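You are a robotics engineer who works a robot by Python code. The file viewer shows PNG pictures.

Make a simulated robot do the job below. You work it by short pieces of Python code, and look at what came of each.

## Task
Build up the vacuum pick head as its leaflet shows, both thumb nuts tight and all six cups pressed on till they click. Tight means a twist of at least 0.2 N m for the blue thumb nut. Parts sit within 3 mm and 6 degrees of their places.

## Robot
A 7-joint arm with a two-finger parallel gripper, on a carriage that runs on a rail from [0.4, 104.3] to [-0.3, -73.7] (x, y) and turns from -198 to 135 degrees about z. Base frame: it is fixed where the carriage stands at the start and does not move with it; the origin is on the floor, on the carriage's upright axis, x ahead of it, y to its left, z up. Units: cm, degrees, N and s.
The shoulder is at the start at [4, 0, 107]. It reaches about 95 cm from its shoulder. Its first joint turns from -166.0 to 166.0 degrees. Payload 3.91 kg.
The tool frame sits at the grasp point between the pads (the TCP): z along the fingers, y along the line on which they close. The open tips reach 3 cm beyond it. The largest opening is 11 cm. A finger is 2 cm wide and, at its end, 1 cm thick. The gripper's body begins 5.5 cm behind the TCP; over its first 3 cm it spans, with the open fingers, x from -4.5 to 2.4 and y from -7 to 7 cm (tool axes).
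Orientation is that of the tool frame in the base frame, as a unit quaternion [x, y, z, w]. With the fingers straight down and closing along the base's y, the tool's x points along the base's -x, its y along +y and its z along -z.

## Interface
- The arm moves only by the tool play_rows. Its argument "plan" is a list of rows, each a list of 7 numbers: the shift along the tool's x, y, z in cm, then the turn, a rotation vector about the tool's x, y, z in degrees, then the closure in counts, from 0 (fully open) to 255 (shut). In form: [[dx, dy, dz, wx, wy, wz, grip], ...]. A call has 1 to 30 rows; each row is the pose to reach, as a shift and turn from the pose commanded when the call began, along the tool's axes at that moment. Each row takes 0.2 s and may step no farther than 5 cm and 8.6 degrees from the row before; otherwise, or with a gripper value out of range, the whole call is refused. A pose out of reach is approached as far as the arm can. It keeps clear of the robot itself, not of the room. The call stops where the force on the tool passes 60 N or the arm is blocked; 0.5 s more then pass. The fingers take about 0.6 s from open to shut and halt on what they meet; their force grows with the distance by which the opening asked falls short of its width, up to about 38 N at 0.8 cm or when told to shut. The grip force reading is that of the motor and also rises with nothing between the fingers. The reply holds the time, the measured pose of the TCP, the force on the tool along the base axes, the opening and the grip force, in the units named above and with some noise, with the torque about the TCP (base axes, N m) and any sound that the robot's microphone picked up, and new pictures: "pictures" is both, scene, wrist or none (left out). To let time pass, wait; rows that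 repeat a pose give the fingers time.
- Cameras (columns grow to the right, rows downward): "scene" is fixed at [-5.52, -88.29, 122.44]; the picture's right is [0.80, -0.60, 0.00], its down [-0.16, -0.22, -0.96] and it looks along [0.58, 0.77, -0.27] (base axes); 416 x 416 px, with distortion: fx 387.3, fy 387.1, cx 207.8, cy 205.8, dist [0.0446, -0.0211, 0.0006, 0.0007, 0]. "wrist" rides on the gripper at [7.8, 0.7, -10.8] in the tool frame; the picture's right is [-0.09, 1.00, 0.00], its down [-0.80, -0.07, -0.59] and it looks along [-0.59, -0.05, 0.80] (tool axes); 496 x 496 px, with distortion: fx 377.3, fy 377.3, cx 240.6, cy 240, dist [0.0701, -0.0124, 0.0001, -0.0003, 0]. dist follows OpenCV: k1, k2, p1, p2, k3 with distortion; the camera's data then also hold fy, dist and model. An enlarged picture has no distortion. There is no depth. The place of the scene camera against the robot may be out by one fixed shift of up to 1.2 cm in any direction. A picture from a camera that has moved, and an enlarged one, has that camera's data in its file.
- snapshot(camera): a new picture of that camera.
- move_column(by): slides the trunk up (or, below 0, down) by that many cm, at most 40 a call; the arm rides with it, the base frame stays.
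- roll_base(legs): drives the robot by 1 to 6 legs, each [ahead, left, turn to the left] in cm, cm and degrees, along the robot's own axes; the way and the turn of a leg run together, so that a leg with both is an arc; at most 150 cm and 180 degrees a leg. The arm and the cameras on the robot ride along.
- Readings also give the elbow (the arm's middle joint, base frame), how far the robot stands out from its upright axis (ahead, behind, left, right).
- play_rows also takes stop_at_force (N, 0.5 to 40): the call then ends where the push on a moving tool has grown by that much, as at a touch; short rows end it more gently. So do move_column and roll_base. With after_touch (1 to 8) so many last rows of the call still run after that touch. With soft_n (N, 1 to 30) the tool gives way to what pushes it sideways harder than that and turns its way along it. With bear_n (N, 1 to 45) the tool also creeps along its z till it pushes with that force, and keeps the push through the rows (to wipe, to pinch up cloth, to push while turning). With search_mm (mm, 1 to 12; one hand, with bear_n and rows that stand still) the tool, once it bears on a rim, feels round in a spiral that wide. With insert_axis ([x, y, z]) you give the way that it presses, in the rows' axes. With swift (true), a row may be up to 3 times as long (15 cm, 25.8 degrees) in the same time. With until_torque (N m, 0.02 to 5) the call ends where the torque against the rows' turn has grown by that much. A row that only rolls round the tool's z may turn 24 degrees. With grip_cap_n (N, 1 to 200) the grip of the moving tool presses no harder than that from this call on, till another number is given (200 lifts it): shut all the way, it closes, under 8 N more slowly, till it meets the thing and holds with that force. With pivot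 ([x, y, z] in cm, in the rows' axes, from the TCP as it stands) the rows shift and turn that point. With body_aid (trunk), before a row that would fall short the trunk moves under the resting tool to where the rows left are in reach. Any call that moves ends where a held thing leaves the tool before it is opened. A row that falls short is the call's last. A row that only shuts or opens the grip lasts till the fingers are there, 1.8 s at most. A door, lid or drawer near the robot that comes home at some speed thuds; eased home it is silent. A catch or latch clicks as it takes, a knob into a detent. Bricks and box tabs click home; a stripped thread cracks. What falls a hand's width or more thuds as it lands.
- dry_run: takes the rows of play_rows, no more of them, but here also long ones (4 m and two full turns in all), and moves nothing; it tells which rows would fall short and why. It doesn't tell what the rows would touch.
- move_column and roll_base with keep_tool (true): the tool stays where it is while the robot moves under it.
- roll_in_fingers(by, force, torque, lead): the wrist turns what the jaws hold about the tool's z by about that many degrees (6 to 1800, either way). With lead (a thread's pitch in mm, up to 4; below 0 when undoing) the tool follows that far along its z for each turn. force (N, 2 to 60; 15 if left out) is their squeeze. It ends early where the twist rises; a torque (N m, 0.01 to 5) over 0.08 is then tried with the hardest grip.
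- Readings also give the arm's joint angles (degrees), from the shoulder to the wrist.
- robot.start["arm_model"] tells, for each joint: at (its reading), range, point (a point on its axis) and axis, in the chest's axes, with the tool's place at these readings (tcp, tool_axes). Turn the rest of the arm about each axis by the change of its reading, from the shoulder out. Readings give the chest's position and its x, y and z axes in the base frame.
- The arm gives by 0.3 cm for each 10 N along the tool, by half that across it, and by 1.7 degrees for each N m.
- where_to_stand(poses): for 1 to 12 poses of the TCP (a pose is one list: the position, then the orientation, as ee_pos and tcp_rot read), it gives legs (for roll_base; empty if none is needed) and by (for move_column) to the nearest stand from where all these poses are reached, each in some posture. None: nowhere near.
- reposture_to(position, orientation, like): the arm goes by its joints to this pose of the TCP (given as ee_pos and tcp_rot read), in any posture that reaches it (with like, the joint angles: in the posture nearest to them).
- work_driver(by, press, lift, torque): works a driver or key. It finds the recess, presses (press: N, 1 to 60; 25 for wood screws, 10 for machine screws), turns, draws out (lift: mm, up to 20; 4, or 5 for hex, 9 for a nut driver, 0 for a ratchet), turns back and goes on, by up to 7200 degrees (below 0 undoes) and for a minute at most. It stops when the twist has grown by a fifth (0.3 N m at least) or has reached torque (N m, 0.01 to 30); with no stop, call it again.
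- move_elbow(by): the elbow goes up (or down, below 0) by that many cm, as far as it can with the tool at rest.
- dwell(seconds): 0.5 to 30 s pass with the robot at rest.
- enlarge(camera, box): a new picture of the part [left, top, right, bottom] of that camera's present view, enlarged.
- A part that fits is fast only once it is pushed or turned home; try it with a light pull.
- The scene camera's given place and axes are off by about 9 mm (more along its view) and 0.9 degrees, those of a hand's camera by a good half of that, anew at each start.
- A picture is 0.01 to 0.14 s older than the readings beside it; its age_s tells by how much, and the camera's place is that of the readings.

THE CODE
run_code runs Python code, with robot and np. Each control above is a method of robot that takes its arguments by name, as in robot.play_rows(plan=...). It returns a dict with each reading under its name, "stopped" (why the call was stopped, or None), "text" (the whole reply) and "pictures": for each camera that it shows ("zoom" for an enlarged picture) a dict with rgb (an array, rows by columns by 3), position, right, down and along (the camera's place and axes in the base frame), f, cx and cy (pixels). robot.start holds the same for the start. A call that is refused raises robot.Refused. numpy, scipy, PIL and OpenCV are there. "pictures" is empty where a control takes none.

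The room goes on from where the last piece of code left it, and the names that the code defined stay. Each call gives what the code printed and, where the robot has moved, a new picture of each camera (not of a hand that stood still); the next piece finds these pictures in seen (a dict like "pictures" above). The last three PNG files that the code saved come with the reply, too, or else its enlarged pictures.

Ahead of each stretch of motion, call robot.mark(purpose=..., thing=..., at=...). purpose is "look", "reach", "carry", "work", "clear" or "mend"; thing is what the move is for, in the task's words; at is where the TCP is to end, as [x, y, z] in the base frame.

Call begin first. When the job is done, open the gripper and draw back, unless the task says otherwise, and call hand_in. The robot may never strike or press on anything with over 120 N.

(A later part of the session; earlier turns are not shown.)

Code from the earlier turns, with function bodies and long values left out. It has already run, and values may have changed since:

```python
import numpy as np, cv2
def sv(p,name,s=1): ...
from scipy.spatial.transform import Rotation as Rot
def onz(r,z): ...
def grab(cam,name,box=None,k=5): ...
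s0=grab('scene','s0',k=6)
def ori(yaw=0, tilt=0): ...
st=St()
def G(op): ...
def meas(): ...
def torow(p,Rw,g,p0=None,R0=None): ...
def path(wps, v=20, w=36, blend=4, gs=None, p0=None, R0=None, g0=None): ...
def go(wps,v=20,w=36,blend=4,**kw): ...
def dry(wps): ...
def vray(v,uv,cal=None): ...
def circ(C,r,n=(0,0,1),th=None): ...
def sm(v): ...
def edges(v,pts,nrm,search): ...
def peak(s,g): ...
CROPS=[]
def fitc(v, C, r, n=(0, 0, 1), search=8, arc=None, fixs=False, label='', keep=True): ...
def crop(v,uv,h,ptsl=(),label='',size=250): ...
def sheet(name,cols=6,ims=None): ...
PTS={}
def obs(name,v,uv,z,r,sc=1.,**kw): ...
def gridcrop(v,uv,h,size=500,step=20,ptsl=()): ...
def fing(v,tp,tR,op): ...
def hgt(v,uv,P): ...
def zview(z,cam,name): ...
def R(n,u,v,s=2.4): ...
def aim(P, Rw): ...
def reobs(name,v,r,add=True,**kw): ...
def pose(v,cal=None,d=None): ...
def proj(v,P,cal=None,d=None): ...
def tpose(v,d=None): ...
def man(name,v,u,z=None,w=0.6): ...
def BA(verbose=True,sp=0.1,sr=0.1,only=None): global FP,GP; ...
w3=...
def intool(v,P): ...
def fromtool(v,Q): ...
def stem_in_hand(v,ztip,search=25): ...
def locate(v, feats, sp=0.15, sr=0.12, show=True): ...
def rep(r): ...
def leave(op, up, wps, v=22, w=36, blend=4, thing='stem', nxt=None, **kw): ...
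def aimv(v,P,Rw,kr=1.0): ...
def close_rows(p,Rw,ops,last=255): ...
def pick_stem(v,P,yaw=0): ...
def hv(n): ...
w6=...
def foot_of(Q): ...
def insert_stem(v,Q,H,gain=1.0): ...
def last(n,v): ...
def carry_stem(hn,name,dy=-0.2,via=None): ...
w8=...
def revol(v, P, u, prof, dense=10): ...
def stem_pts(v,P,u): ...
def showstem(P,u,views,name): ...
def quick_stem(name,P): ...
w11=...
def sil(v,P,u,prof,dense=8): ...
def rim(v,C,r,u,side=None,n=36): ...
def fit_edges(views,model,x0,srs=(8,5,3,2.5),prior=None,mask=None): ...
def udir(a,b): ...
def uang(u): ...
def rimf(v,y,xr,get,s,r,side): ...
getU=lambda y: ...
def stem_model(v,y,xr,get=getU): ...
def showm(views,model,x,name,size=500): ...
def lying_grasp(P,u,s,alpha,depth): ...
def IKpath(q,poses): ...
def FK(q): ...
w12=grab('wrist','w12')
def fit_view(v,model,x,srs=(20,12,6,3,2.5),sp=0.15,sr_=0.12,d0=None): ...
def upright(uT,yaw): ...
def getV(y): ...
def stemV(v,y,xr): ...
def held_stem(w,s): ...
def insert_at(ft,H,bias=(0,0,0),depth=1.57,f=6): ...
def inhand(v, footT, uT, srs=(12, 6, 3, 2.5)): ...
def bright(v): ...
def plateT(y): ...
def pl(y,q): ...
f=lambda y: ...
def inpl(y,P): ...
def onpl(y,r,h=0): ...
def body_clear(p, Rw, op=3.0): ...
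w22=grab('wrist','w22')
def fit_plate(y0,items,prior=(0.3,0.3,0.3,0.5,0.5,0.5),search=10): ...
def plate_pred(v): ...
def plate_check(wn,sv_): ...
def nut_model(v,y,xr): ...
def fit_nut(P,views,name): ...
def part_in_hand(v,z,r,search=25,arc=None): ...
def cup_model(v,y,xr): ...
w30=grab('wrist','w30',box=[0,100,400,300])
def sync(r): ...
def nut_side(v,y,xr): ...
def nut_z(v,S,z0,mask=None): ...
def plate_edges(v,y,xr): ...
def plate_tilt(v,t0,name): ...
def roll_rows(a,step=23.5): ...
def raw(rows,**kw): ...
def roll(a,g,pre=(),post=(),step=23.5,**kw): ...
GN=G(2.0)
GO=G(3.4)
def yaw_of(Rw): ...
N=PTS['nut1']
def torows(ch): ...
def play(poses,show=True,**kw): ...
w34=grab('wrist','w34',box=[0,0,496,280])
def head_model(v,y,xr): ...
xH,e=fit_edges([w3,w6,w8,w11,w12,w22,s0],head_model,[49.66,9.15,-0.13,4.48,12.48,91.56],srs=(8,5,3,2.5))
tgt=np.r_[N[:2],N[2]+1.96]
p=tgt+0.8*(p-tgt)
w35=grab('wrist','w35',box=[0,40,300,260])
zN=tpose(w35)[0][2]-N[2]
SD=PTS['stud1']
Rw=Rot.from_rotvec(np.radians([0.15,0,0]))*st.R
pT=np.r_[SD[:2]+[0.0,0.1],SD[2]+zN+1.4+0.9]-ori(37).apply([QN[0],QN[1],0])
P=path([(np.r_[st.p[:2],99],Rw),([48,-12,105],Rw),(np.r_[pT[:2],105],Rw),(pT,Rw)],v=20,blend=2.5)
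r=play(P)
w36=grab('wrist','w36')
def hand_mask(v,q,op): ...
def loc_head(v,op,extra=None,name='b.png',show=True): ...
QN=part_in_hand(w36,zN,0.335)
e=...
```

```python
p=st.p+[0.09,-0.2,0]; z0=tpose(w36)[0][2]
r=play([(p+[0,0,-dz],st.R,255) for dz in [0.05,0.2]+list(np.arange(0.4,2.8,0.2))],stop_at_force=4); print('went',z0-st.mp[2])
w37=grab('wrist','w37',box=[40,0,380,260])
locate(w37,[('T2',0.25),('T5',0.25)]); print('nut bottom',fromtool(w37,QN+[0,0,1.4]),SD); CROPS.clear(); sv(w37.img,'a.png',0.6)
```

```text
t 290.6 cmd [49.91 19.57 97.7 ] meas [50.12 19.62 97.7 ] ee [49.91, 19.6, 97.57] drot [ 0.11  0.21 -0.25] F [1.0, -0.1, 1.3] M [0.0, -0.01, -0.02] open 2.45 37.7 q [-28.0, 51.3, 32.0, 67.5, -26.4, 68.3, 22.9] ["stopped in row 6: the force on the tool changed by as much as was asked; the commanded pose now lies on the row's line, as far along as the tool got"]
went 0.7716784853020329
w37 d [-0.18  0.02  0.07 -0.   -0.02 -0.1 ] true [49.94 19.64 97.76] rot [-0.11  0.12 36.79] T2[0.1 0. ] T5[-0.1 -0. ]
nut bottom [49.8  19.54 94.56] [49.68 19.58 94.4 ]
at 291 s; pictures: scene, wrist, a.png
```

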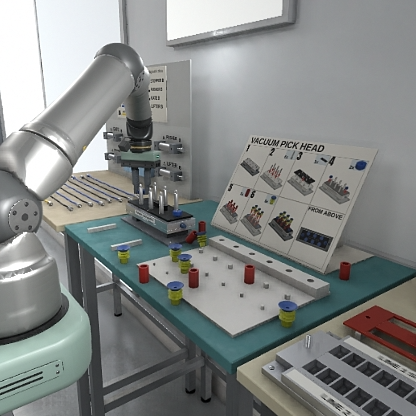

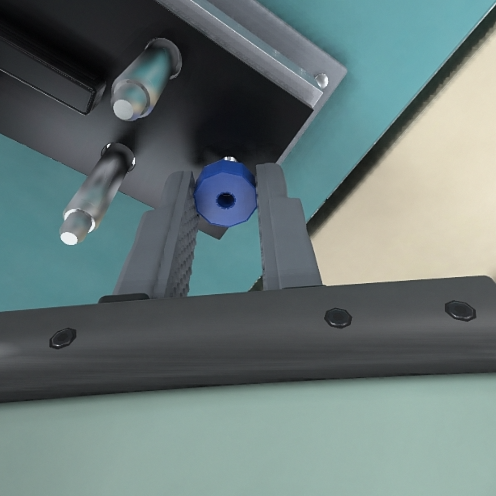

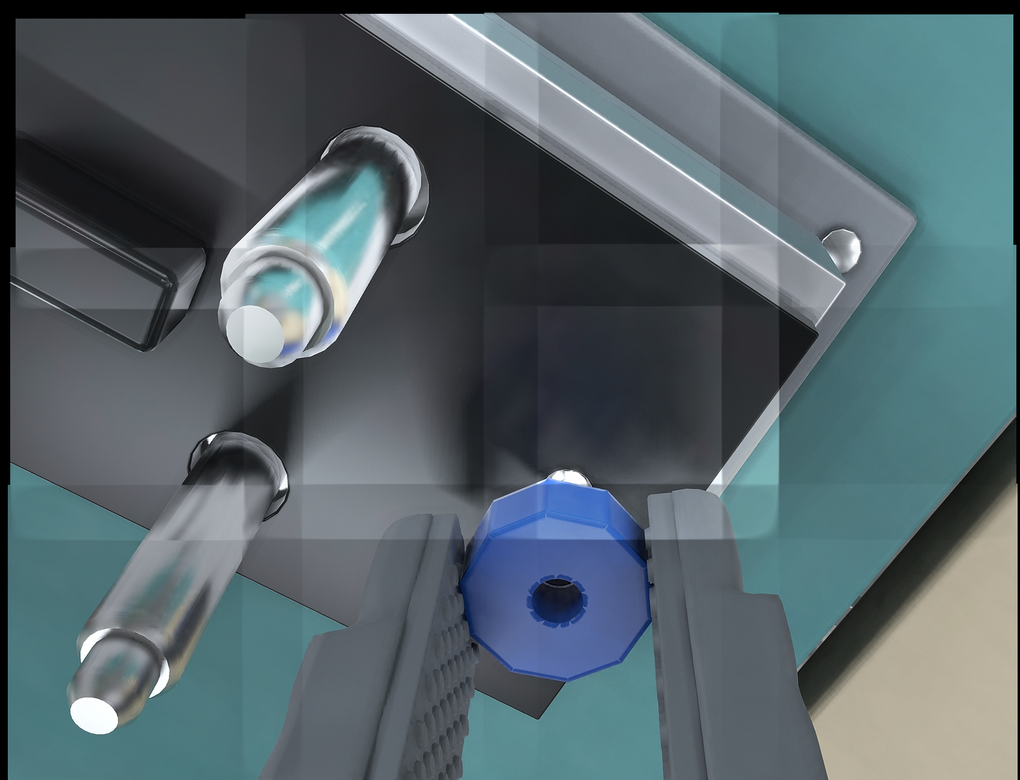

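```python
def nut_in_hand(v,q0):
    tp,tR=tpose(v)
    def mod(v,y,xr):
        X=[];Tg=[]
        for k in range(10):
            if k in(0,5): continue
            a=np.radians(90+y[3]+36*k); n=np.array([np.cos(a),np.sin(a),0]); t=np.array([-n[1],n[0],0])
            for s in np.linspace(-0.28,0.28,6):
                X.append(y[:3]+n*1.24+t*s+([0,0,1.0] if k in (7,8) else [0,0,0])); Tg.append(t)
        return tp+tR.apply(np.array(X)),tR.apply(np.array(Tg))
    x,e=fit_edges([v],mod,np.r_[q0,0],srs=(5,3,2.5)); print(v.name,x,e); return x,mod
x,m=nut_in_hand(w30,[0.04,0,2.0]); x,m=nut_in_hand(w37,[0.16,0,1.8]); showm([w37],m,x,'a.png',600)
s32=grab('scene','s32',box=[115,170,180,235],k=6); sv(s32.img,'b.png',2.5)
print(proj(s32,SD)*2.5,proj(s32,fromtool(w37,QN))*2.5,proj(s32,fromtool(w37,[0.04,0,2.0]))*2.5)
```

```text
w30 [ 0.06 -0.    1.97  1.55] 0.1633767134050026
w37 [ 0.11 -0.01  1.9   0.28] 0.2631482825021879
[393.96 365.6 ] [397.15 291.51] [400.35 299.56]
at 291 s; pictures: a.png, b.png
```

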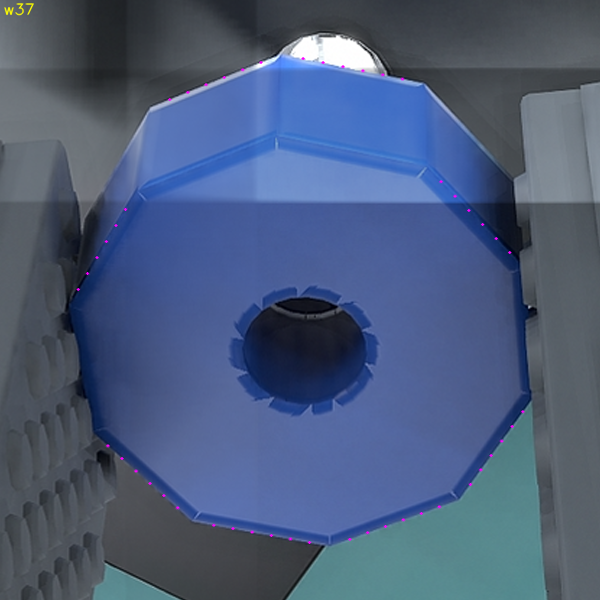

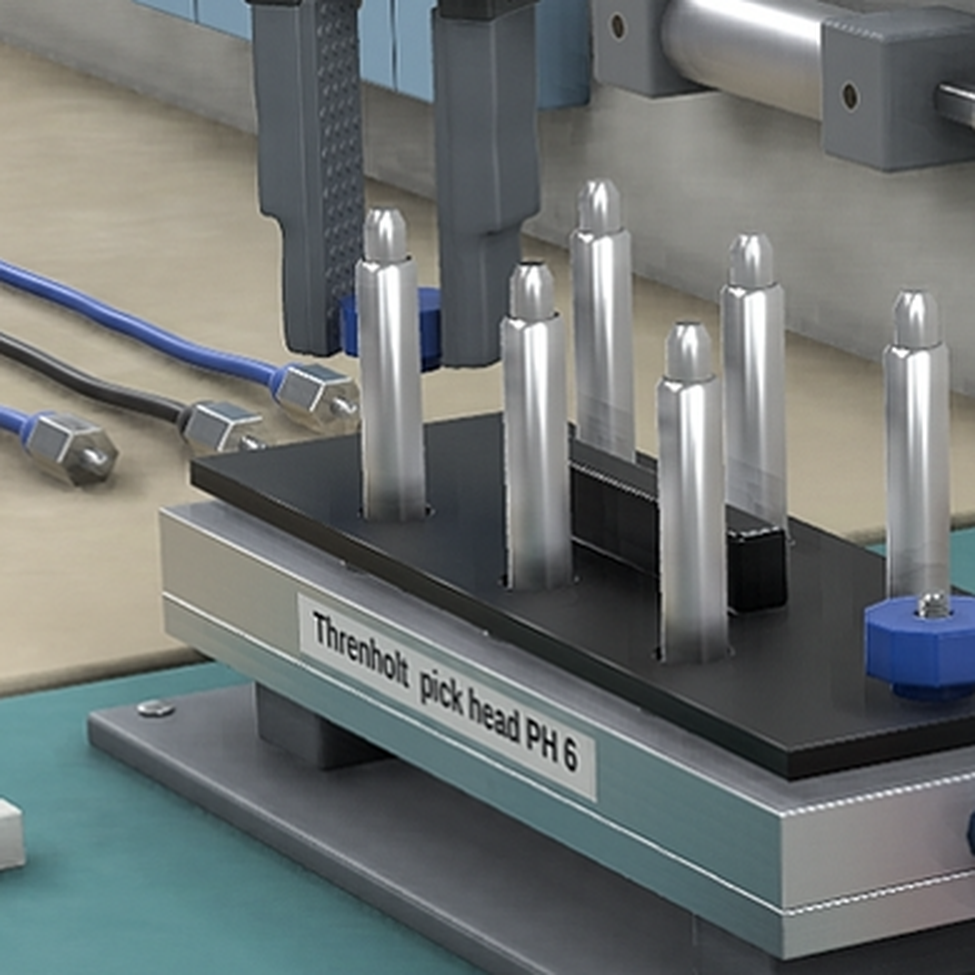

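```python
QN=np.array([0.09,0,1.93]); print(fromtool(w37,QN+[0,0,1.4]))
p=st.p+[-0.19,0,0]; z0=tpose(w37)[0][2]
r=play([(p+[0,0,-dz],st.R,255) for dz in [-0.08,-0.08,0.05]+list(np.arange(0.2,2.0,0.18))],stop_at_force=4); print('went',z0-st.mp[2])
w38=grab('wrist','w38',box=[40,60,300,270])
locate(w38,[('T2',0.25),('T5',0.25)]); print('nut bottom',fromtool(w38,QN+[0,0,1.4]),SD); CROPS.clear(); sv(w38.img,'a.png',0.6)
```

```text
[49.86 19.58 94.43]
t 293.6 cmd [49.72 19.57 96.35] meas [49.76 19.65 96.35] ee [49.72, 19.52, 96.21] drot [ 0.26  0.25 -0.32] F [-0.4, -0.7, -0.1] M [0.11, -0.04, -0.02] open 2.45 37.0 q [-28.1, 51.9, 31.5, 68.7, -26.6, 66.4, 23.3] ["stopped in row 13: the force on the tool changed by as much as was asked; the commanded pose now lies on the row's line, as far along as the tool got"]
went 1.4190664436038105
w38 d [-0.01 -0.01 -0.    0.   -0.    0.  ] true [49.75 19.64 96.34] rot [ 0.06  0.13 36.81] T2[-0. -0.]
nut bottom [49.67 19.58 93.01] [49.68 19.58 94.4 ]
at 294 s; pictures: scene, wrist, a.png
```

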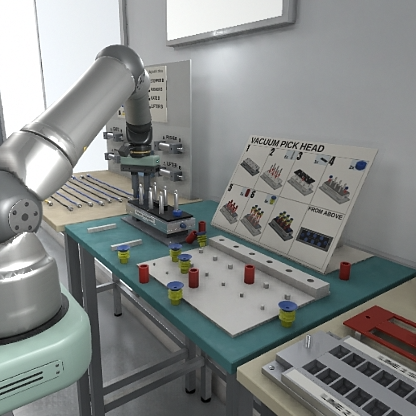

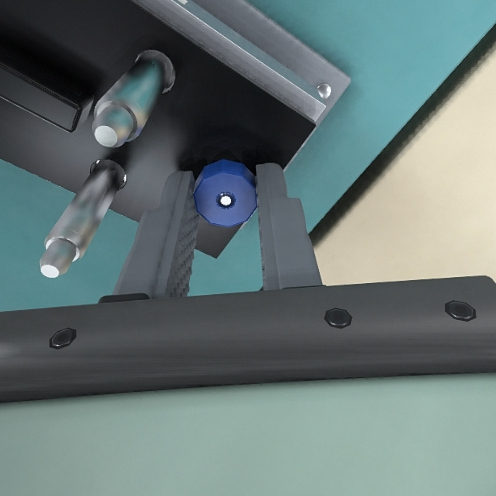

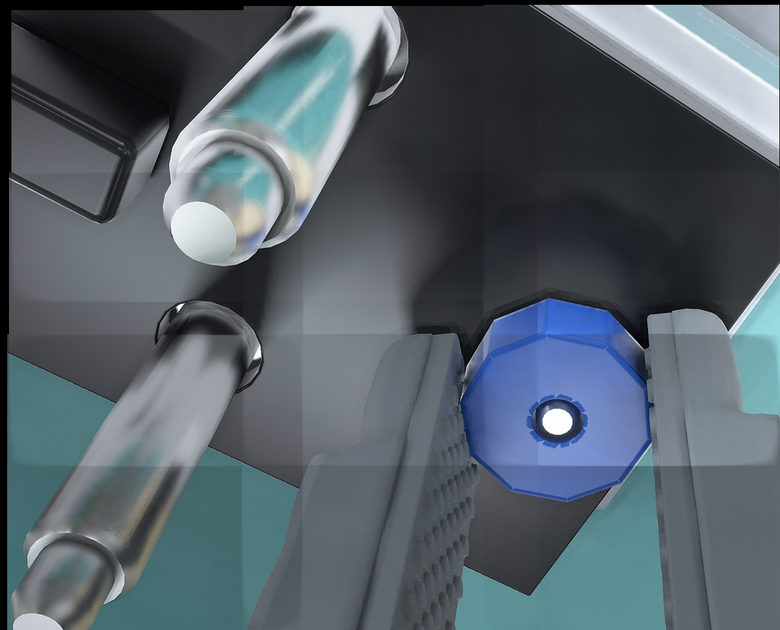

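```python
def rollposes(a,p=None,R0=None,step=23.5):
    p=st.p if p is None else p; R0=st.R if R0 is None else R0
    return [(p,R0*Rot.from_euler('z',t,degrees=True),0) for t in roll_rows(a,step)]
for back in (-180,-216):
    q=IKpath(st.r['joint angles'],rollposes(back)); print(back,np.round(q[-1]),FK(q[-1])[2][3])
    q2=IKpath(q[-1],rollposes(360,R0=st.R*Rot.from_euler('z',back,degrees=True))); print('  ',np.round(q2[-1]),FK(q2[-1])[2][3])
```

```text
-180 [ -15.   64.   63.   69.  -55.   78. -143.] [ 36.69 -13.66 122.48]
   [-48.  48.  -5.  69.   4.  63. 185.] [ 24.88  -3.4  129.67]
-216 [ -14.   66.   68.   69.  -60.   80. -178.] [ 37.44 -14.15 121.18]
   [-43.  48.   3.  69.  -3.  63. 153.] [ 26.25  -4.77 129.69]
at 294 s; pictures: none, as the robot has not moved
```

```python
robot.mark(purpose='work',thing='thumb nut',at=[SD[0],SD[1],95.95])
def regrip(back,sh=(0,0,0)):
    return raw([[*sh,0,0,0,GO]]+[[*sh,0,0,t,GO] for t in roll_rows(back)]+[[*sh,0,0,back,GN]]*2)
def stud_rise(name):
    # how far the stud's top stands above the nut's top
    v=grab('wrist',name,box=[180,150,275,245]); v.d=np.zeros(6); tp,tR=tpose(v)
    x,m=nut_in_hand(v,[0.05,0,1.95]); best=None
    for h in np.arange(-0.2,0.7,0.1):
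        u,rr,e=fitc(v,fromtool(v,x[:3]-[0,0,h]),0.198,n=tR.apply([0,0,-1]),search=4,keep=False,fixs=True)
        if best is None or e<best[0]: best=(e,u)
    o,d=vray(v,best[1]); o=intool(v,o); d=tR.inv().apply(d); z=(o+d*(x[0]-o[0])/d[0])[2]; print('stud above nut',round(x[2]-z,3),best[0]); sv(v.img,'a.png',1); return v
stud_rise('w39')
r=regrip(-180,(0.09,0,0))
r=roll(324,GN,bear_n=2,until_torque=0.1)
stud_rise('w40')
```

```text
w39 [ 0.11 -0.01  1.9   0.67] 0.22647247263794762
stud above nut 0.009 0.10914671852057711
t 297.0 cmd [49.59 19.54 96.45] meas [49.59 19.54 96.45] ee [49.47, 19.45, 96.14] drot [0. 0. 0.] F [-0.6, 0.1, 0.0] M [-0.02, 0.02, 0.0] open 2.44 22.5 q [-15.5, 63.2, 62.3, 69.1, -54.5, 77.1, -143.2] ['mean force: [-0.08, -0.02, 0.14]']
t 300.8 cmd [49.68 19.35 96.24] meas [49.68 19.35 96.24] ee [49.61, 19.54, 96.1] drot [0. 0. 0.] F [-1.0, 0.5, 2.8] M [-0.02, -0.06, 0.05] open 2.42 22.0 q [-48.6, 48.2, -6.6, 69.3, 5.6, 62.7, 148.7] None
w40 [ 0.03 -0.    1.9   1.75] 0.09156217616933086
stud above nut 0.098 0.12406807435235512
at 301 s; pictures: scene, wrist, a.png
```

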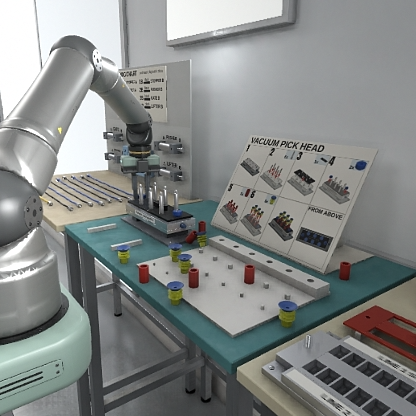

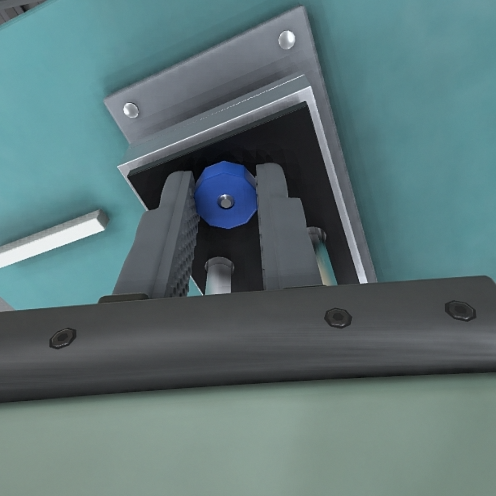

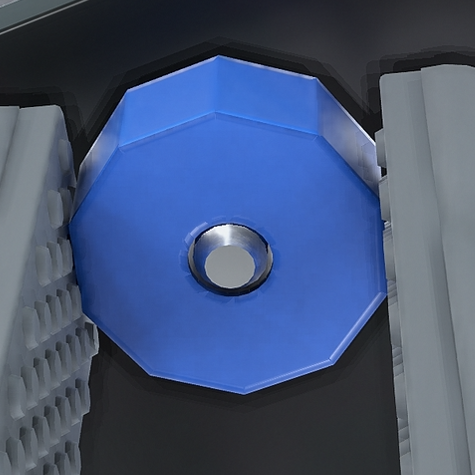

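```python
for k in range(3):
    r=regrip(-324,(0,0,0.05 if k==0 else 0.09))
    r=roll(324,GN,until_torque=0.1)
    if r['stopped']: break
stud_rise('w41')
s33=grab('scene','s33',box=[115,170,205,240],k=6); yt=plate_tilt(s33,0.0,'c.png')
```

```text
t 305.4 cmd [49.63 19.48 96.14] meas [49.63 19.48 96.14] ee [49.53, 19.39, 95.87] drot [0. 0. 0.] F [0.7, -0.6, -0.3] M [0.04, 0.01, 0.02] open 2.39 14.8 q [-16.8, 61.3, 58.0, 69.1, -50.5, 75.0, -144.9] ['mean force: [0.52, 0.29, -0.29]']
t 308.8 cmd [49.75 19.47 96.14] meas [49.75 19.47 96.14] ee [49.61, 19.44, 95.76] drot [0. 0. 0.] F [2.6, -2.1, -0.3] M [0.0, -0.06, 0.03] open 2.39 14.8 q [-49.2, 48.2, -7.3, 69.5, 6.0, 62.5, 148.6] None
t 313.5 cmd [49.7  19.52 96.05] meas [49.7  19.52 96.05] ee [49.44, 19.54, 95.89] drot [0. 0. 0.] F [-0.8, -0.2, -0.3] M [0.13, 0.14, 0.0] open 2.4 17.6 q [-16.8, 61.4, 58.0, 69.3, -50.5, 74.8, -144.9] ['mean force: [-0.71, -0.15, -0.06]']
t 317.4 cmd [49.66 19.6  95.89] meas [49.66 19.6  95.89] ee [49.57, 19.57, 95.62] drot [0. 0. 0.] F [-0.5, 0.4, -1.1] M [0.02, -0.03, -0.04] open 2.33 14.8 q [-48.8, 48.4, -6.9, 69.3, 5.9, 62.6, 148.7] None
t 322.5 cmd [49.61 19.56 96.05] meas [49.61 19.56 96.05] ee [49.54, 19.58, 95.75] drot [0. 0. 0.] F [0.1, -0.1, 2.7] M [0.02, 0.07, -0.03] open 2.44 18.9 q [-16.6, 61.6, 58.5, 69.4, -51.2, 74.9, -144.8] ['mean force: [0.11, 0.27, -0.02]']
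t 325.9 cmd [49.72 19.66 95.81] meas [49.72 19.66 95.81] ee [49.55, 19.6, 95.71] drot [0. 0. 0.] F [-0.4, 2.5, -0.5] M [0.13, -0.14, 0.01] open 2.32 15.0 q [-48.5, 48.4, -6.3, 69.3, 5.4, 62.6, 148.9] None
w41 [ 0.09  0.01  1.81 -4.  ] 0.18188541681656076
stud above nut 0.553 0.17797114638536016
plate [49.662, 9.152, 92.56, 0.063, 0.126, -0.786] 0.35
at 326 s; pictures: scene, wrist, a.png, c.png
```

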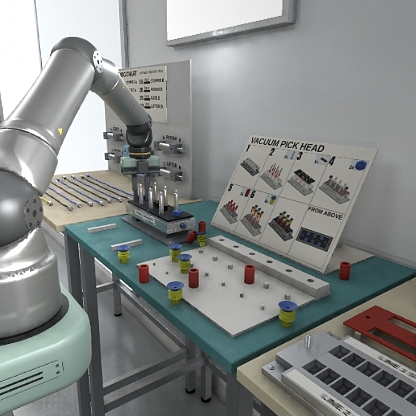

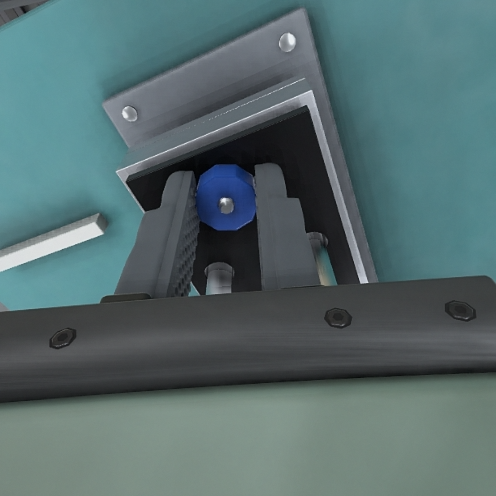

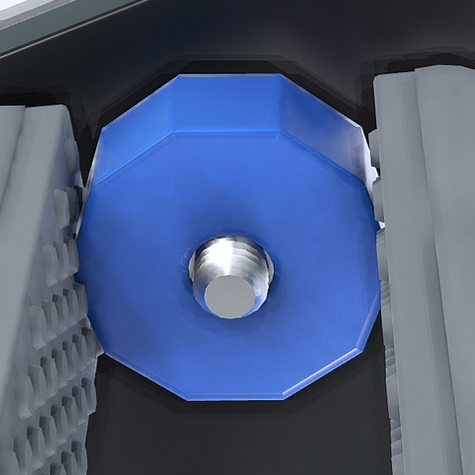

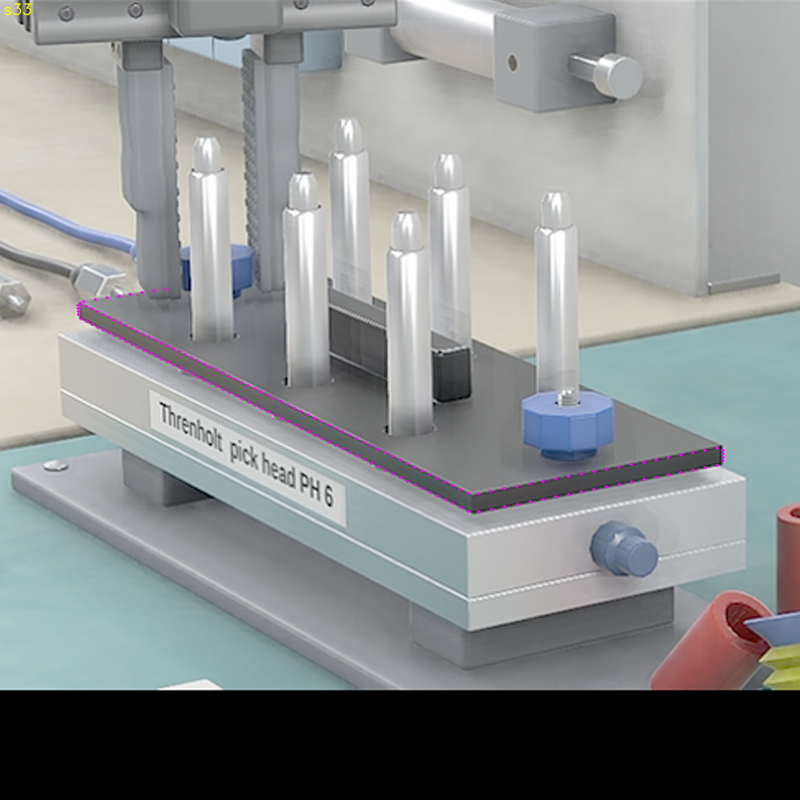

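```python
def nut_in_hand(v,q0):
    tp,tR=tpose(v)
    def mod(v,y,xr):
        X=[];Tg=[]
        for k in range(10):
            ar=(xr[3]+36*k+180)%360-180
            if abs(abs(ar)-90)<22: continue
            a=np.radians(y[3]+36*k); n=np.array([np.cos(a),np.sin(a),0]); t=np.array([-n[1],n[0],0])
            for s in np.linspace(-0.28,0.28,6):
                X.append(y[:3]+n*1.24+t*s+([0,0,1.0] if abs(ar)<60 else [0,0,0])); Tg.append(t)
        return tp+tR.apply(np.array(X)),tR.apply(np.array(Tg))
    x,e=min([fit_edges([v],mod,np.r_[q0,a],srs=(12,7,4,2.5)) for a in range(0,36,6)],key=lambda t:t[1]); print(v.name,x,e); return x,mod
stud_rise('w41')
r=raw([[0,0,0,0,0,0,GO]]+[[0,0,0,0,0,t,GO] for t in roll_rows(-300)]+[[0,0,0,0,0,-300,GN],[0,0,0,0,0,-300,255],[0,0,0,0,0,-300,255]])
r=raw([[0,0,0,0,0,t,255] for t in np.cumsum([5]+[9]*29)],until_torque=0.12); print(yaw_of(st.R))
stud_rise('w42')
```

```text
w41 [0.05 0.01 1.68 7.76] 0.053544632420413865
stud above nut 0.367 0.2250581720054386
t 330.4 cmd [49.58 19.45 95.97] meas [49.58 19.45 95.97] ee [49.67, 19.51, 95.74] drot [0. 0. 0.] F [0.2, -0.3, 0.3] M [-0.01, 0.01, -0.01] open 2.44 38.1 q [-18.2, 59.3, 53.6, 69.5, -46.7, 72.6, -122.4] ['mean force: [-0.48, 1.06, -0.12]']
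t 337.4 cmd [49.91 19.58 95.73] meas [49.91 19.58 95.73] ee [49.6, 19.48, 95.69] drot [0. 0. 0.] F [0.2, 0.3, 1.3] M [0.03, -0.03, -0.07] open 2.45 37.4 q [-35.2, 49.4, 17.7, 69.3, -14.9, 63.3, 52.6] ['stopped in row 23: the torque grew by the amount asked; the commanded pose is now the measured one']
1.0709751503249536
w42 [-0.08 -0.04  2.19 17.76] 0.3834744153455564
stud above nut 0.509 0.5110034331856117
at 337 s; pictures: scene, wrist, a.png
```

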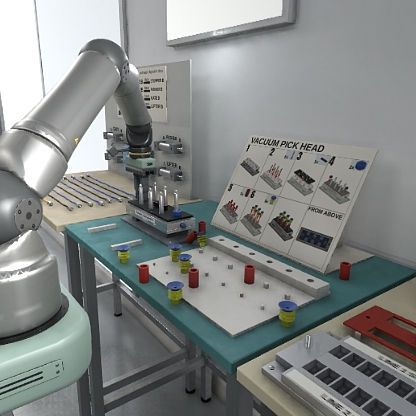

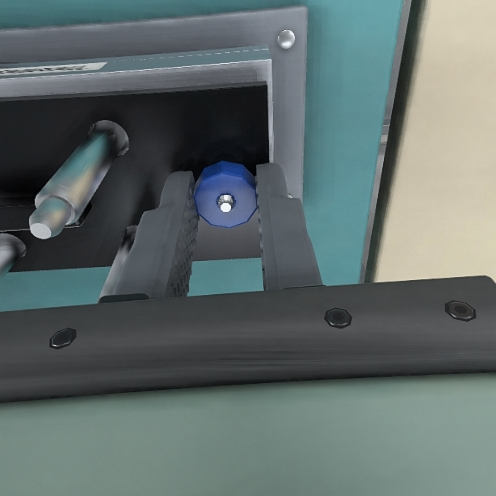

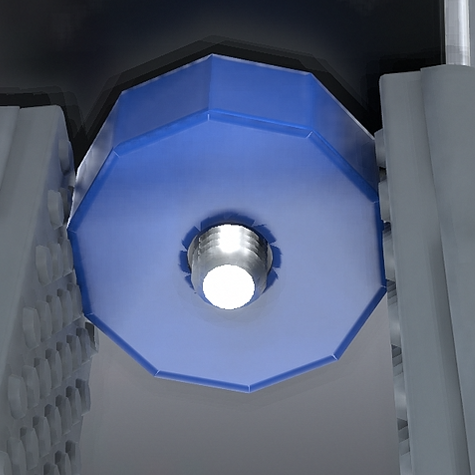

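```python
y0=yaw_of(st.R)
r=raw([[0,0,0,0,0,t,255] for t in np.cumsum([3]*30)],until_torque=0.3); print(y0-yaw_of(st.R)); print(r['text'])
stud_rise('w43')
s34=grab('scene','s34',box=[115,170,205,240],k=6); yt=plate_tilt(s34,0.0,'c.png')
```

```text
t 343.7 cmd [49.83 19.47 95.87] meas [49.83 19.47 95.87] ee [49.56, 19.43, 95.67] drot [0. 0. 0.] F [-1.9, 0.0, -0.3] M [-0.03, -0.13, -0.15] open 2.45 37.8 q [-45.3, 48.3, -0.5, 69.4, 0.3, 62.3, 122.0] ['stopped in row 28: the torque grew by the amount asked; the commanded pose is now the measured one']
78.42114760424701
time_s: 343.7
ee_pos: [49.56, 19.43, 95.67]
tcp_rot: [0.625, 0.781, 0.0, 0.0]
wrist_force: [-1.9, 0.0, -0.3]
ft_torque: [-0.03, -0.13, -0.15]
opening: 2.45
finger_force: 37.8
joint angles: [-45.3, 48.3, -0.5, 69.4, 0.3, 62.3, 122.0]
elbow: [25.48, -4.02, 129.73]
joints allow a turn about the tool's z of: [70.0, -320.0]
trunk travel left (down, up): [-51.6, 7.4]
robot x, y, heading: [-0.25, -26.33, 0.1]
stands out: [55.6, 20.9, 151.4, 68.7]
chest position: [-0.0, -26.06, 107.06]
chest axes: [[1.0, -0.0017, 0.0], [0.0017, 1.0, 0.0], [0.0, 0.0, 1.0]]
stopped in row 28: the torque grew by the amount asked; the commanded pose is now the measured one
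w43 [  0.15   0.01   1.71 -14.2 ] 0.04372306353342108
stud above nut 0.437 0.27152933344763774
plate [49.653, 9.157, 92.532, -0.111, 0.091, -0.673] 0.33
at 344 s; pictures: scene, wrist, a.png, c.png
```

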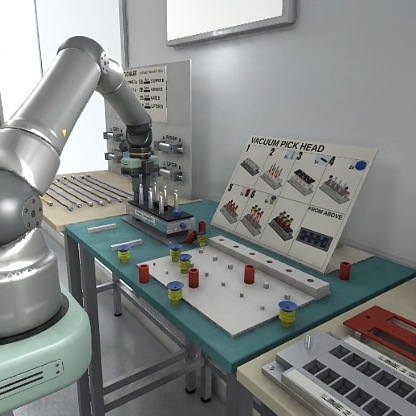

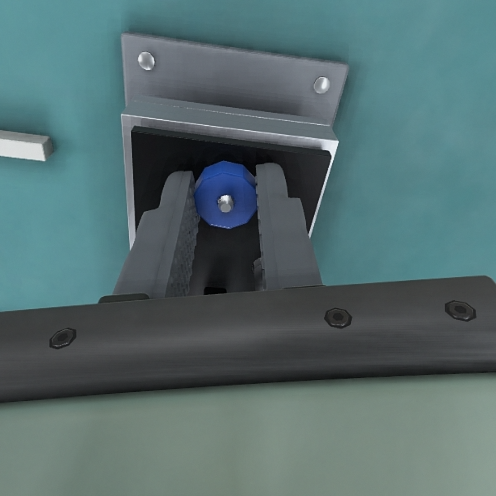

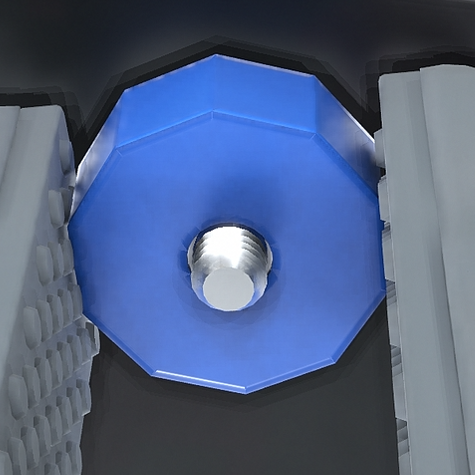

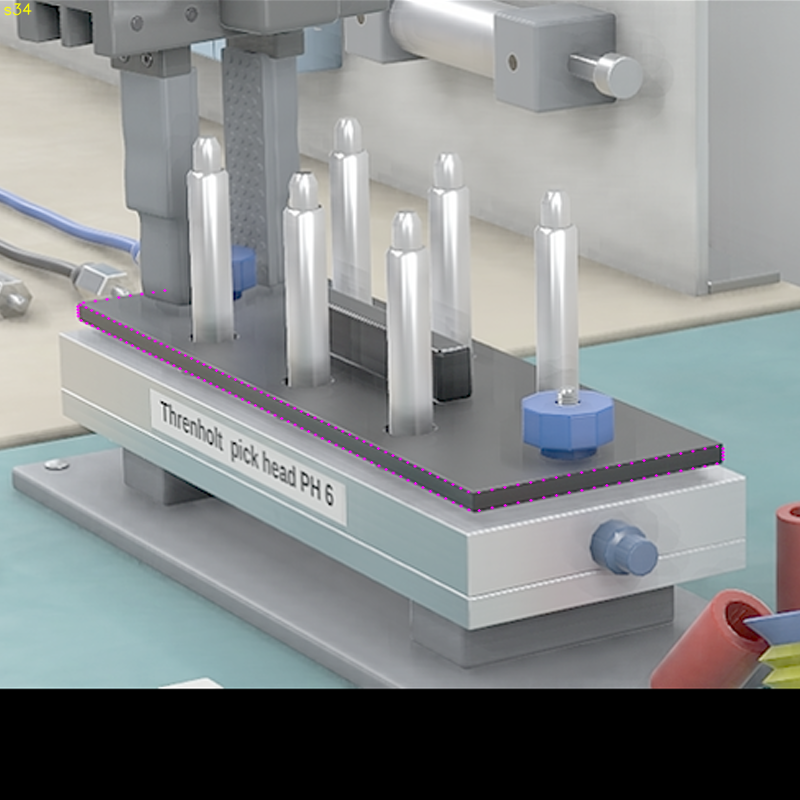

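```python
y0=yaw_of(st.R)
r=raw([[0,0,0,0,0,t,255] for t in np.cumsum([3]*5)]); print(y0-yaw_of(st.R))
v=grab('wrist','w44',box=[180,150,275,245]); v.d=np.zeros(6); nut_in_hand(v,[0.12,0,1.75]);
```

```text
t 345.0 cmd [49.71 19.44 95.81] meas [49.71 19.44 95.81] ee [49.56, 19.42, 95.61] drot [0. 0. 0.] F [2.6, -2.0, -0.2] M [0.03, -0.18, 0.37] open 2.45 37.1 q [-47.2, 48.3, -3.8, 69.4, 3.1, 62.4, 134.7] None
14.199307950333164
w44 [  0.14   0.01   1.72 -14.69] 0.031032755851797447
at 345 s; pictures: scene, wrist, 1103_zoom.png
```

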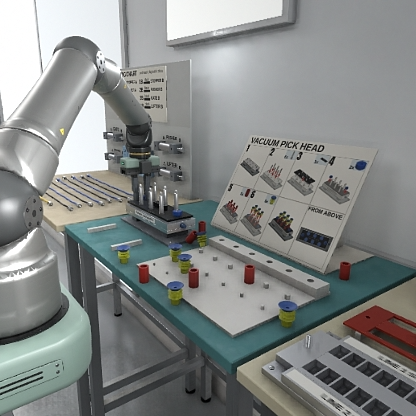

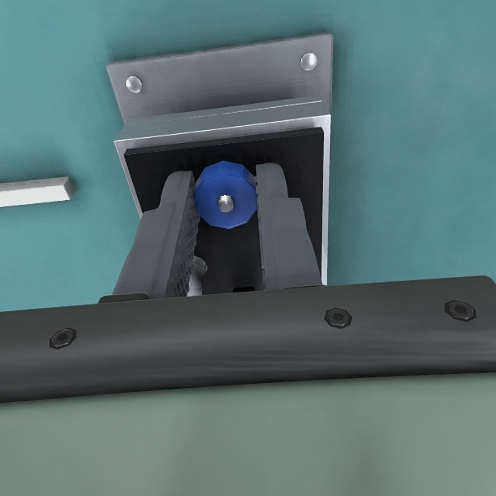

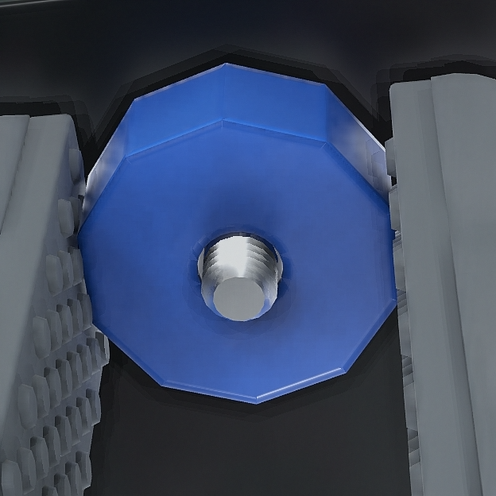

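```python
S0_=PTS['stud0']; x,e=nut_z(s34,S0_,93.98); print(x,e)
yw=(x[3]-90)%36+0; yw=yw if yw>8 else yw+36; print('yaw',yw)
y0=yaw_of(st.R)
wps=[(st.p+[0,0,8.2],ori(y0+8),G(3.4)),(np.r_[S0_[:2],104.0],ori(yw-5),G(3.5)),(np.r_[S0_[:2],99.0],ori(yw),G(3.5))]
P=path(wps,v=15,w=42,blend=2,g0=G(3.4)); print([float(body_clear(a,b,3.5)) for a,b,g in P])
robot.mark(purpose='clear',thing='thumb nut',at=list(map(float,wps[0][0])))
play([(st.p,st.R,G(3.4))],show=False)
robot.mark(purpose='reach',thing='thumb nut',at=[S0_[0],S0_[1],95.9])
r=play(P)
w45=grab('wrist','w45'); sv(w45.img,'a.png',0.6)
locate(w45,[('rack5',0.695),('sl4',0.66),('stud0',0.198)],sp=0.2,sr=0.15); sheet('b.png')
```

```text
[49.62 -1.25 94.01  3.69] 0.21498391316533932
yaw 21.694439050564085
[2.49, 2.49, 2.51, 2.54, 1.77, 1.59, 1.59, 1.69, 1.59, 1.84, 1.63, 1.68, 1.97, 2.14, 1.81, 1.9, 1.55, 1.16, 1.07]
t 349.9 cmd [49.62 -1.26 99.  ] meas [49.67 -1.24 99.07] ee [49.43, -1.14, 98.9] drot [-0.25  0.09 -0.48] F [0.4, 0.5, 0.0] M [-0.02, -0.02, 0.01] open 3.45 0.1 q [-16.3, 29.2, 16.3, 100.1, -10.1, 52.3, 15.6] None
skip stud0 0.236 1.14
w45 d [-0.1   0.03 -0.07  0.    0.01  0.  ] true [49.57 -1.21 99.  ] rot [-0.23  0.15 21.22] sl4[ 0. -0.]
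at 350 s; pictures: scene, wrist, a.png, b.png
```

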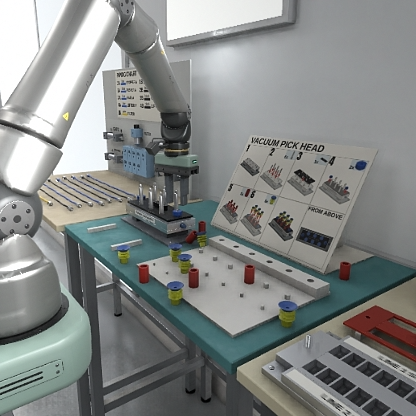

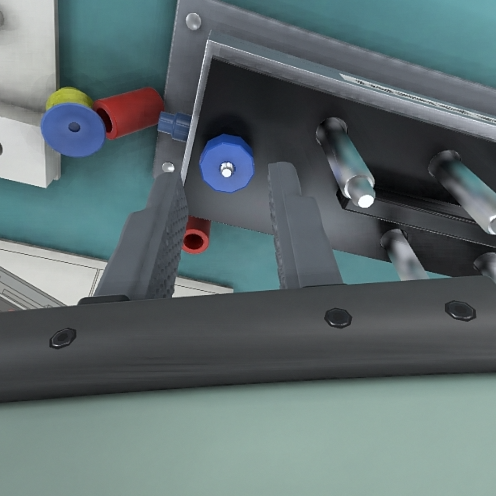

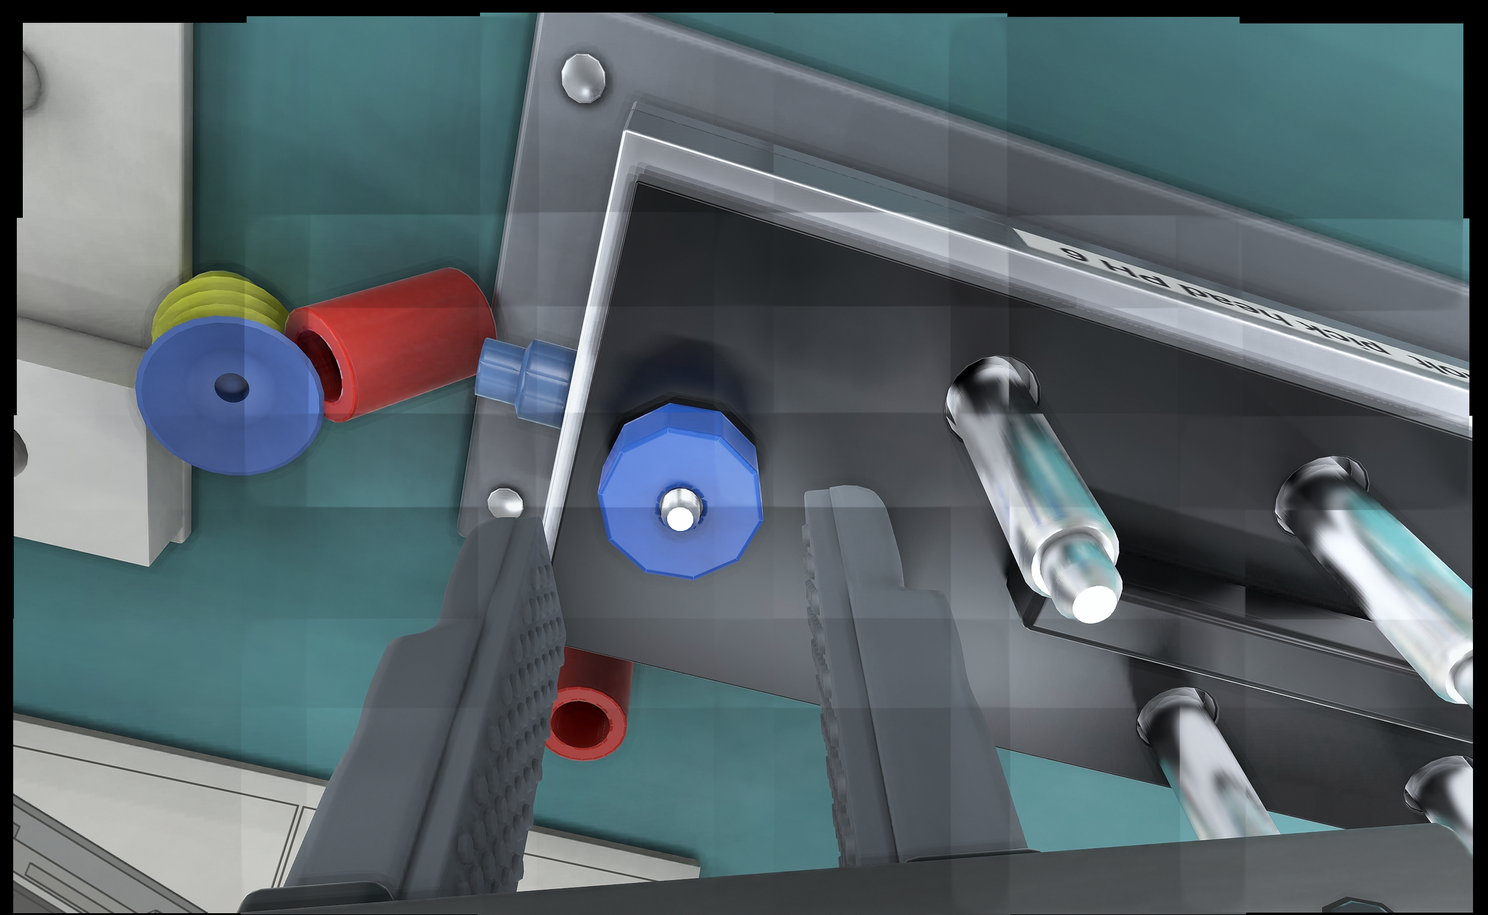

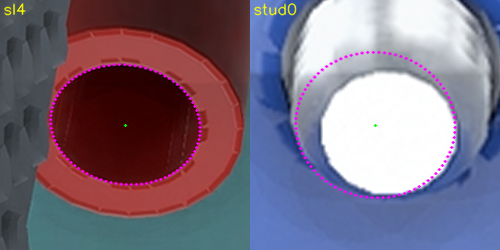

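```python
tgt=np.r_[S0_[:2],95.88]; p,Rw=aimv(w45,tgt,ori(yw),0.7)
r=play(path([(p,Rw,G(3.4))],v=7)+close_rows(p,Rw,[2.8,2.3])+[(p,Rw,255)])
robot.mark(purpose='work',thing='thumb nut',at=list(map(float,tgt)))
v=grab('wrist','w46',box=[180,150,275,245]); v.d=np.zeros(6); nut_in_hand(v,[0.0,0,1.87])
y0=yaw_of(st.mR)
r=raw([[0,0,0,0,0,t,255] for t in np.cumsum([3]+[4.5]*29)],until_torque=0.27); print(y0-yaw_of(st.R))
v=grab('wrist','w47',box=[180,150,275,245]); v.d=np.zeros(6); nut_in_hand(v,[0.0,0,1.87]); sv(v.img,'a.png')
```

```text
t 352.4 cmd [49.66 -1.3  95.88] meas [49.42 -1.34 95.95] ee [49.3, -1.35, 95.77] drot [-0.08 -0.11 -0.34] F [-0.6, -0.6, 0.0] M [0.13, -0.09, 0.07] open 2.35 37.2 q [-16.5, 31.4, 15.8, 102.2, -11.0, 47.6, 15.8] ['mean force: [-0.1, 0.47, -0.05]']
w46 [ 0.02  0.05  1.7  15.94] 0.19324692156314272
t 353.5 cmd [49.45 -1.35 95.94] meas [49.45 -1.35 95.94] ee [49.31, -1.32, 95.77] drot [0. 0. 0.] F [-0.4, 0.3, 0.3] M [-0.06, -0.01, 0.0] open 2.36 36.2 q [-17.9, 31.3, 14.0, 102.1, -9.8, 47.6, 21.8] ['stopped in row 3: the torque grew by the amount asked; the commanded pose is now the measured one']
6.95111495320811
w47 [-0.18 -0.    1.89 17.84] 0.09763933636240384
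at 354 s; pictures: scene, wrist, a.png
```

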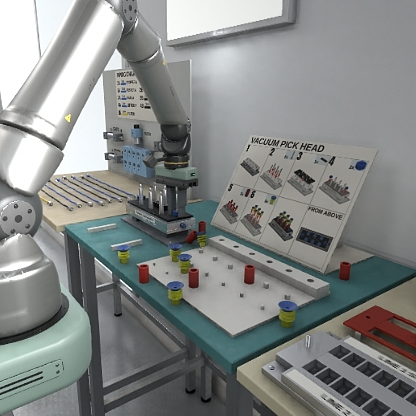

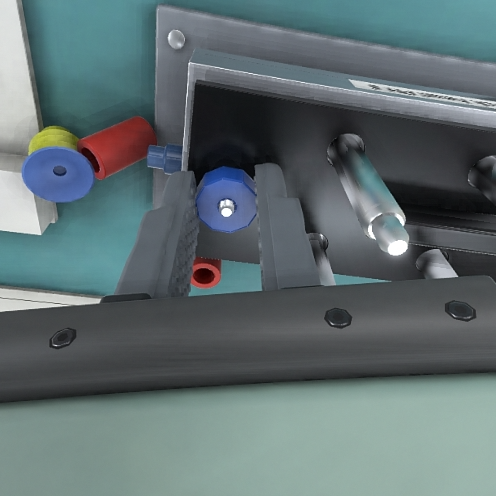

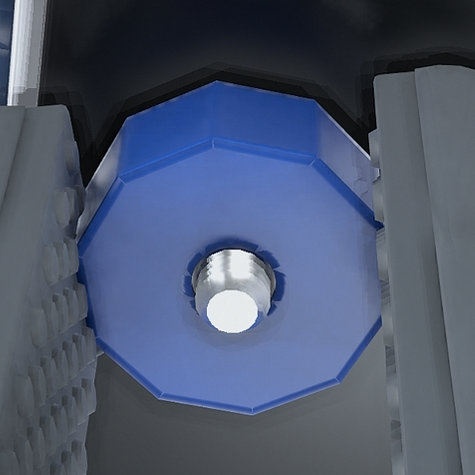

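```python
y0=yaw_of(st.R)
r=raw([[0,0,0,0,0,t,255] for t in np.cumsum([2.5]*4)]); print(y0-yaw_of(st.R))
v=grab('wrist','w48',box=[180,150,275,245]); v.d=np.zeros(6); nut_in_hand(v,[-0.18,0,1.87]); sv(v.img,'a.png')
s35=grab('scene','s35',box=[115,170,205,240],k=6); yt=plate_tilt(s35,0.0,'c.png')
```

```text
t 354.6 cmd [49.47 -1.43 95.85] meas [49.47 -1.43 95.85] ee [49.26, -1.27, 95.75] drot [0. 0. 0.] F [-4.1, 0.4, -0.3] M [0.05, -0.04, 0.46] open 2.36 36.6 q [-19.6, 31.2, 11.9, 101.9, -8.4, 47.7, 29.4] None
8.817972734212415
w48 [-0.18 -0.    1.89 17.87] 0.06476474234037058
plate [49.645, 9.159, 92.535, -0.088, 0.036, -0.614] 0.37
at 355 s; pictures: scene, wrist, a.png, c.png
```

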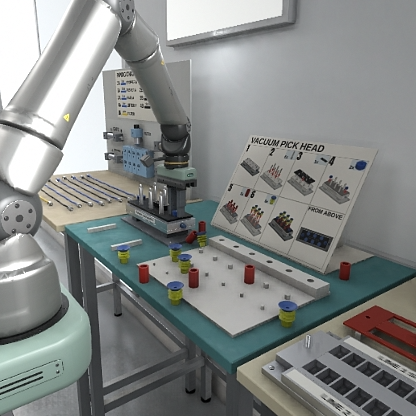

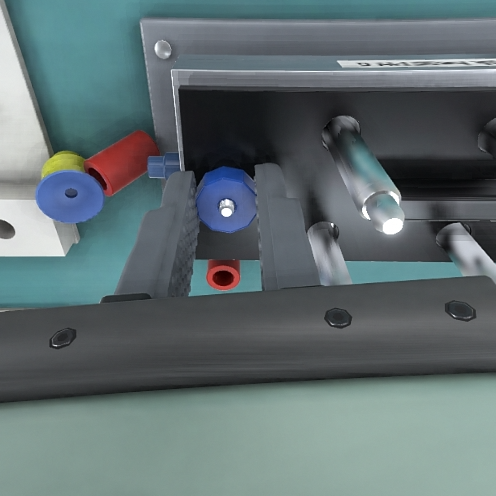

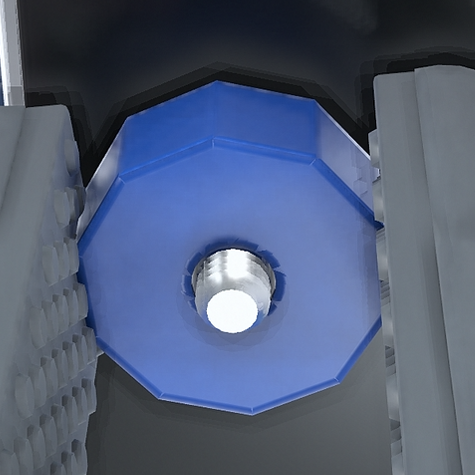

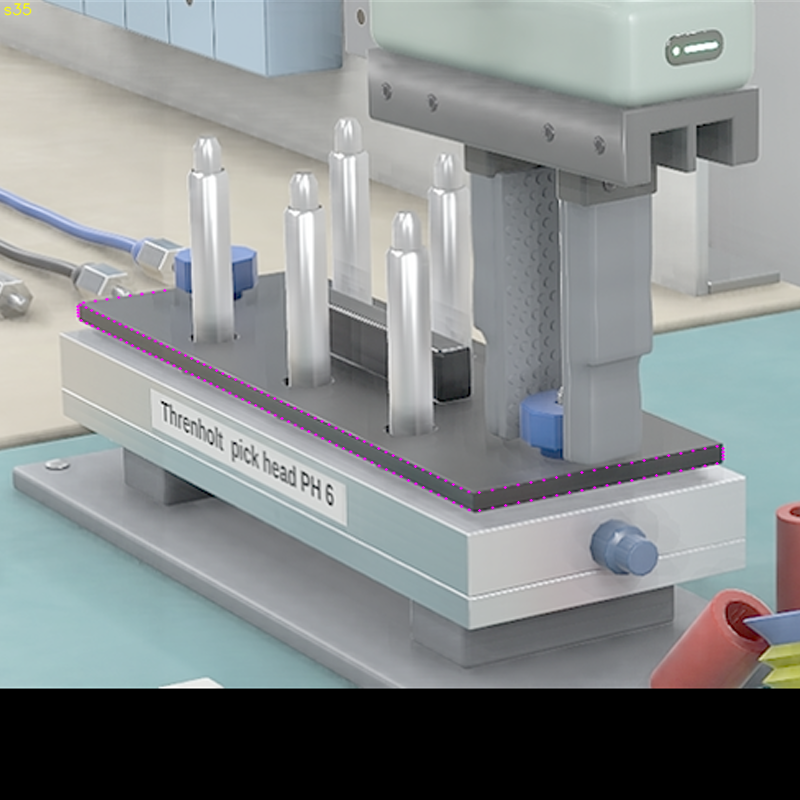

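```python
s36=grab('scene','s36',k=6)
sv(s36.img,'a.png',0.6)
```

```text
at 355 s; pictures: a.png
```

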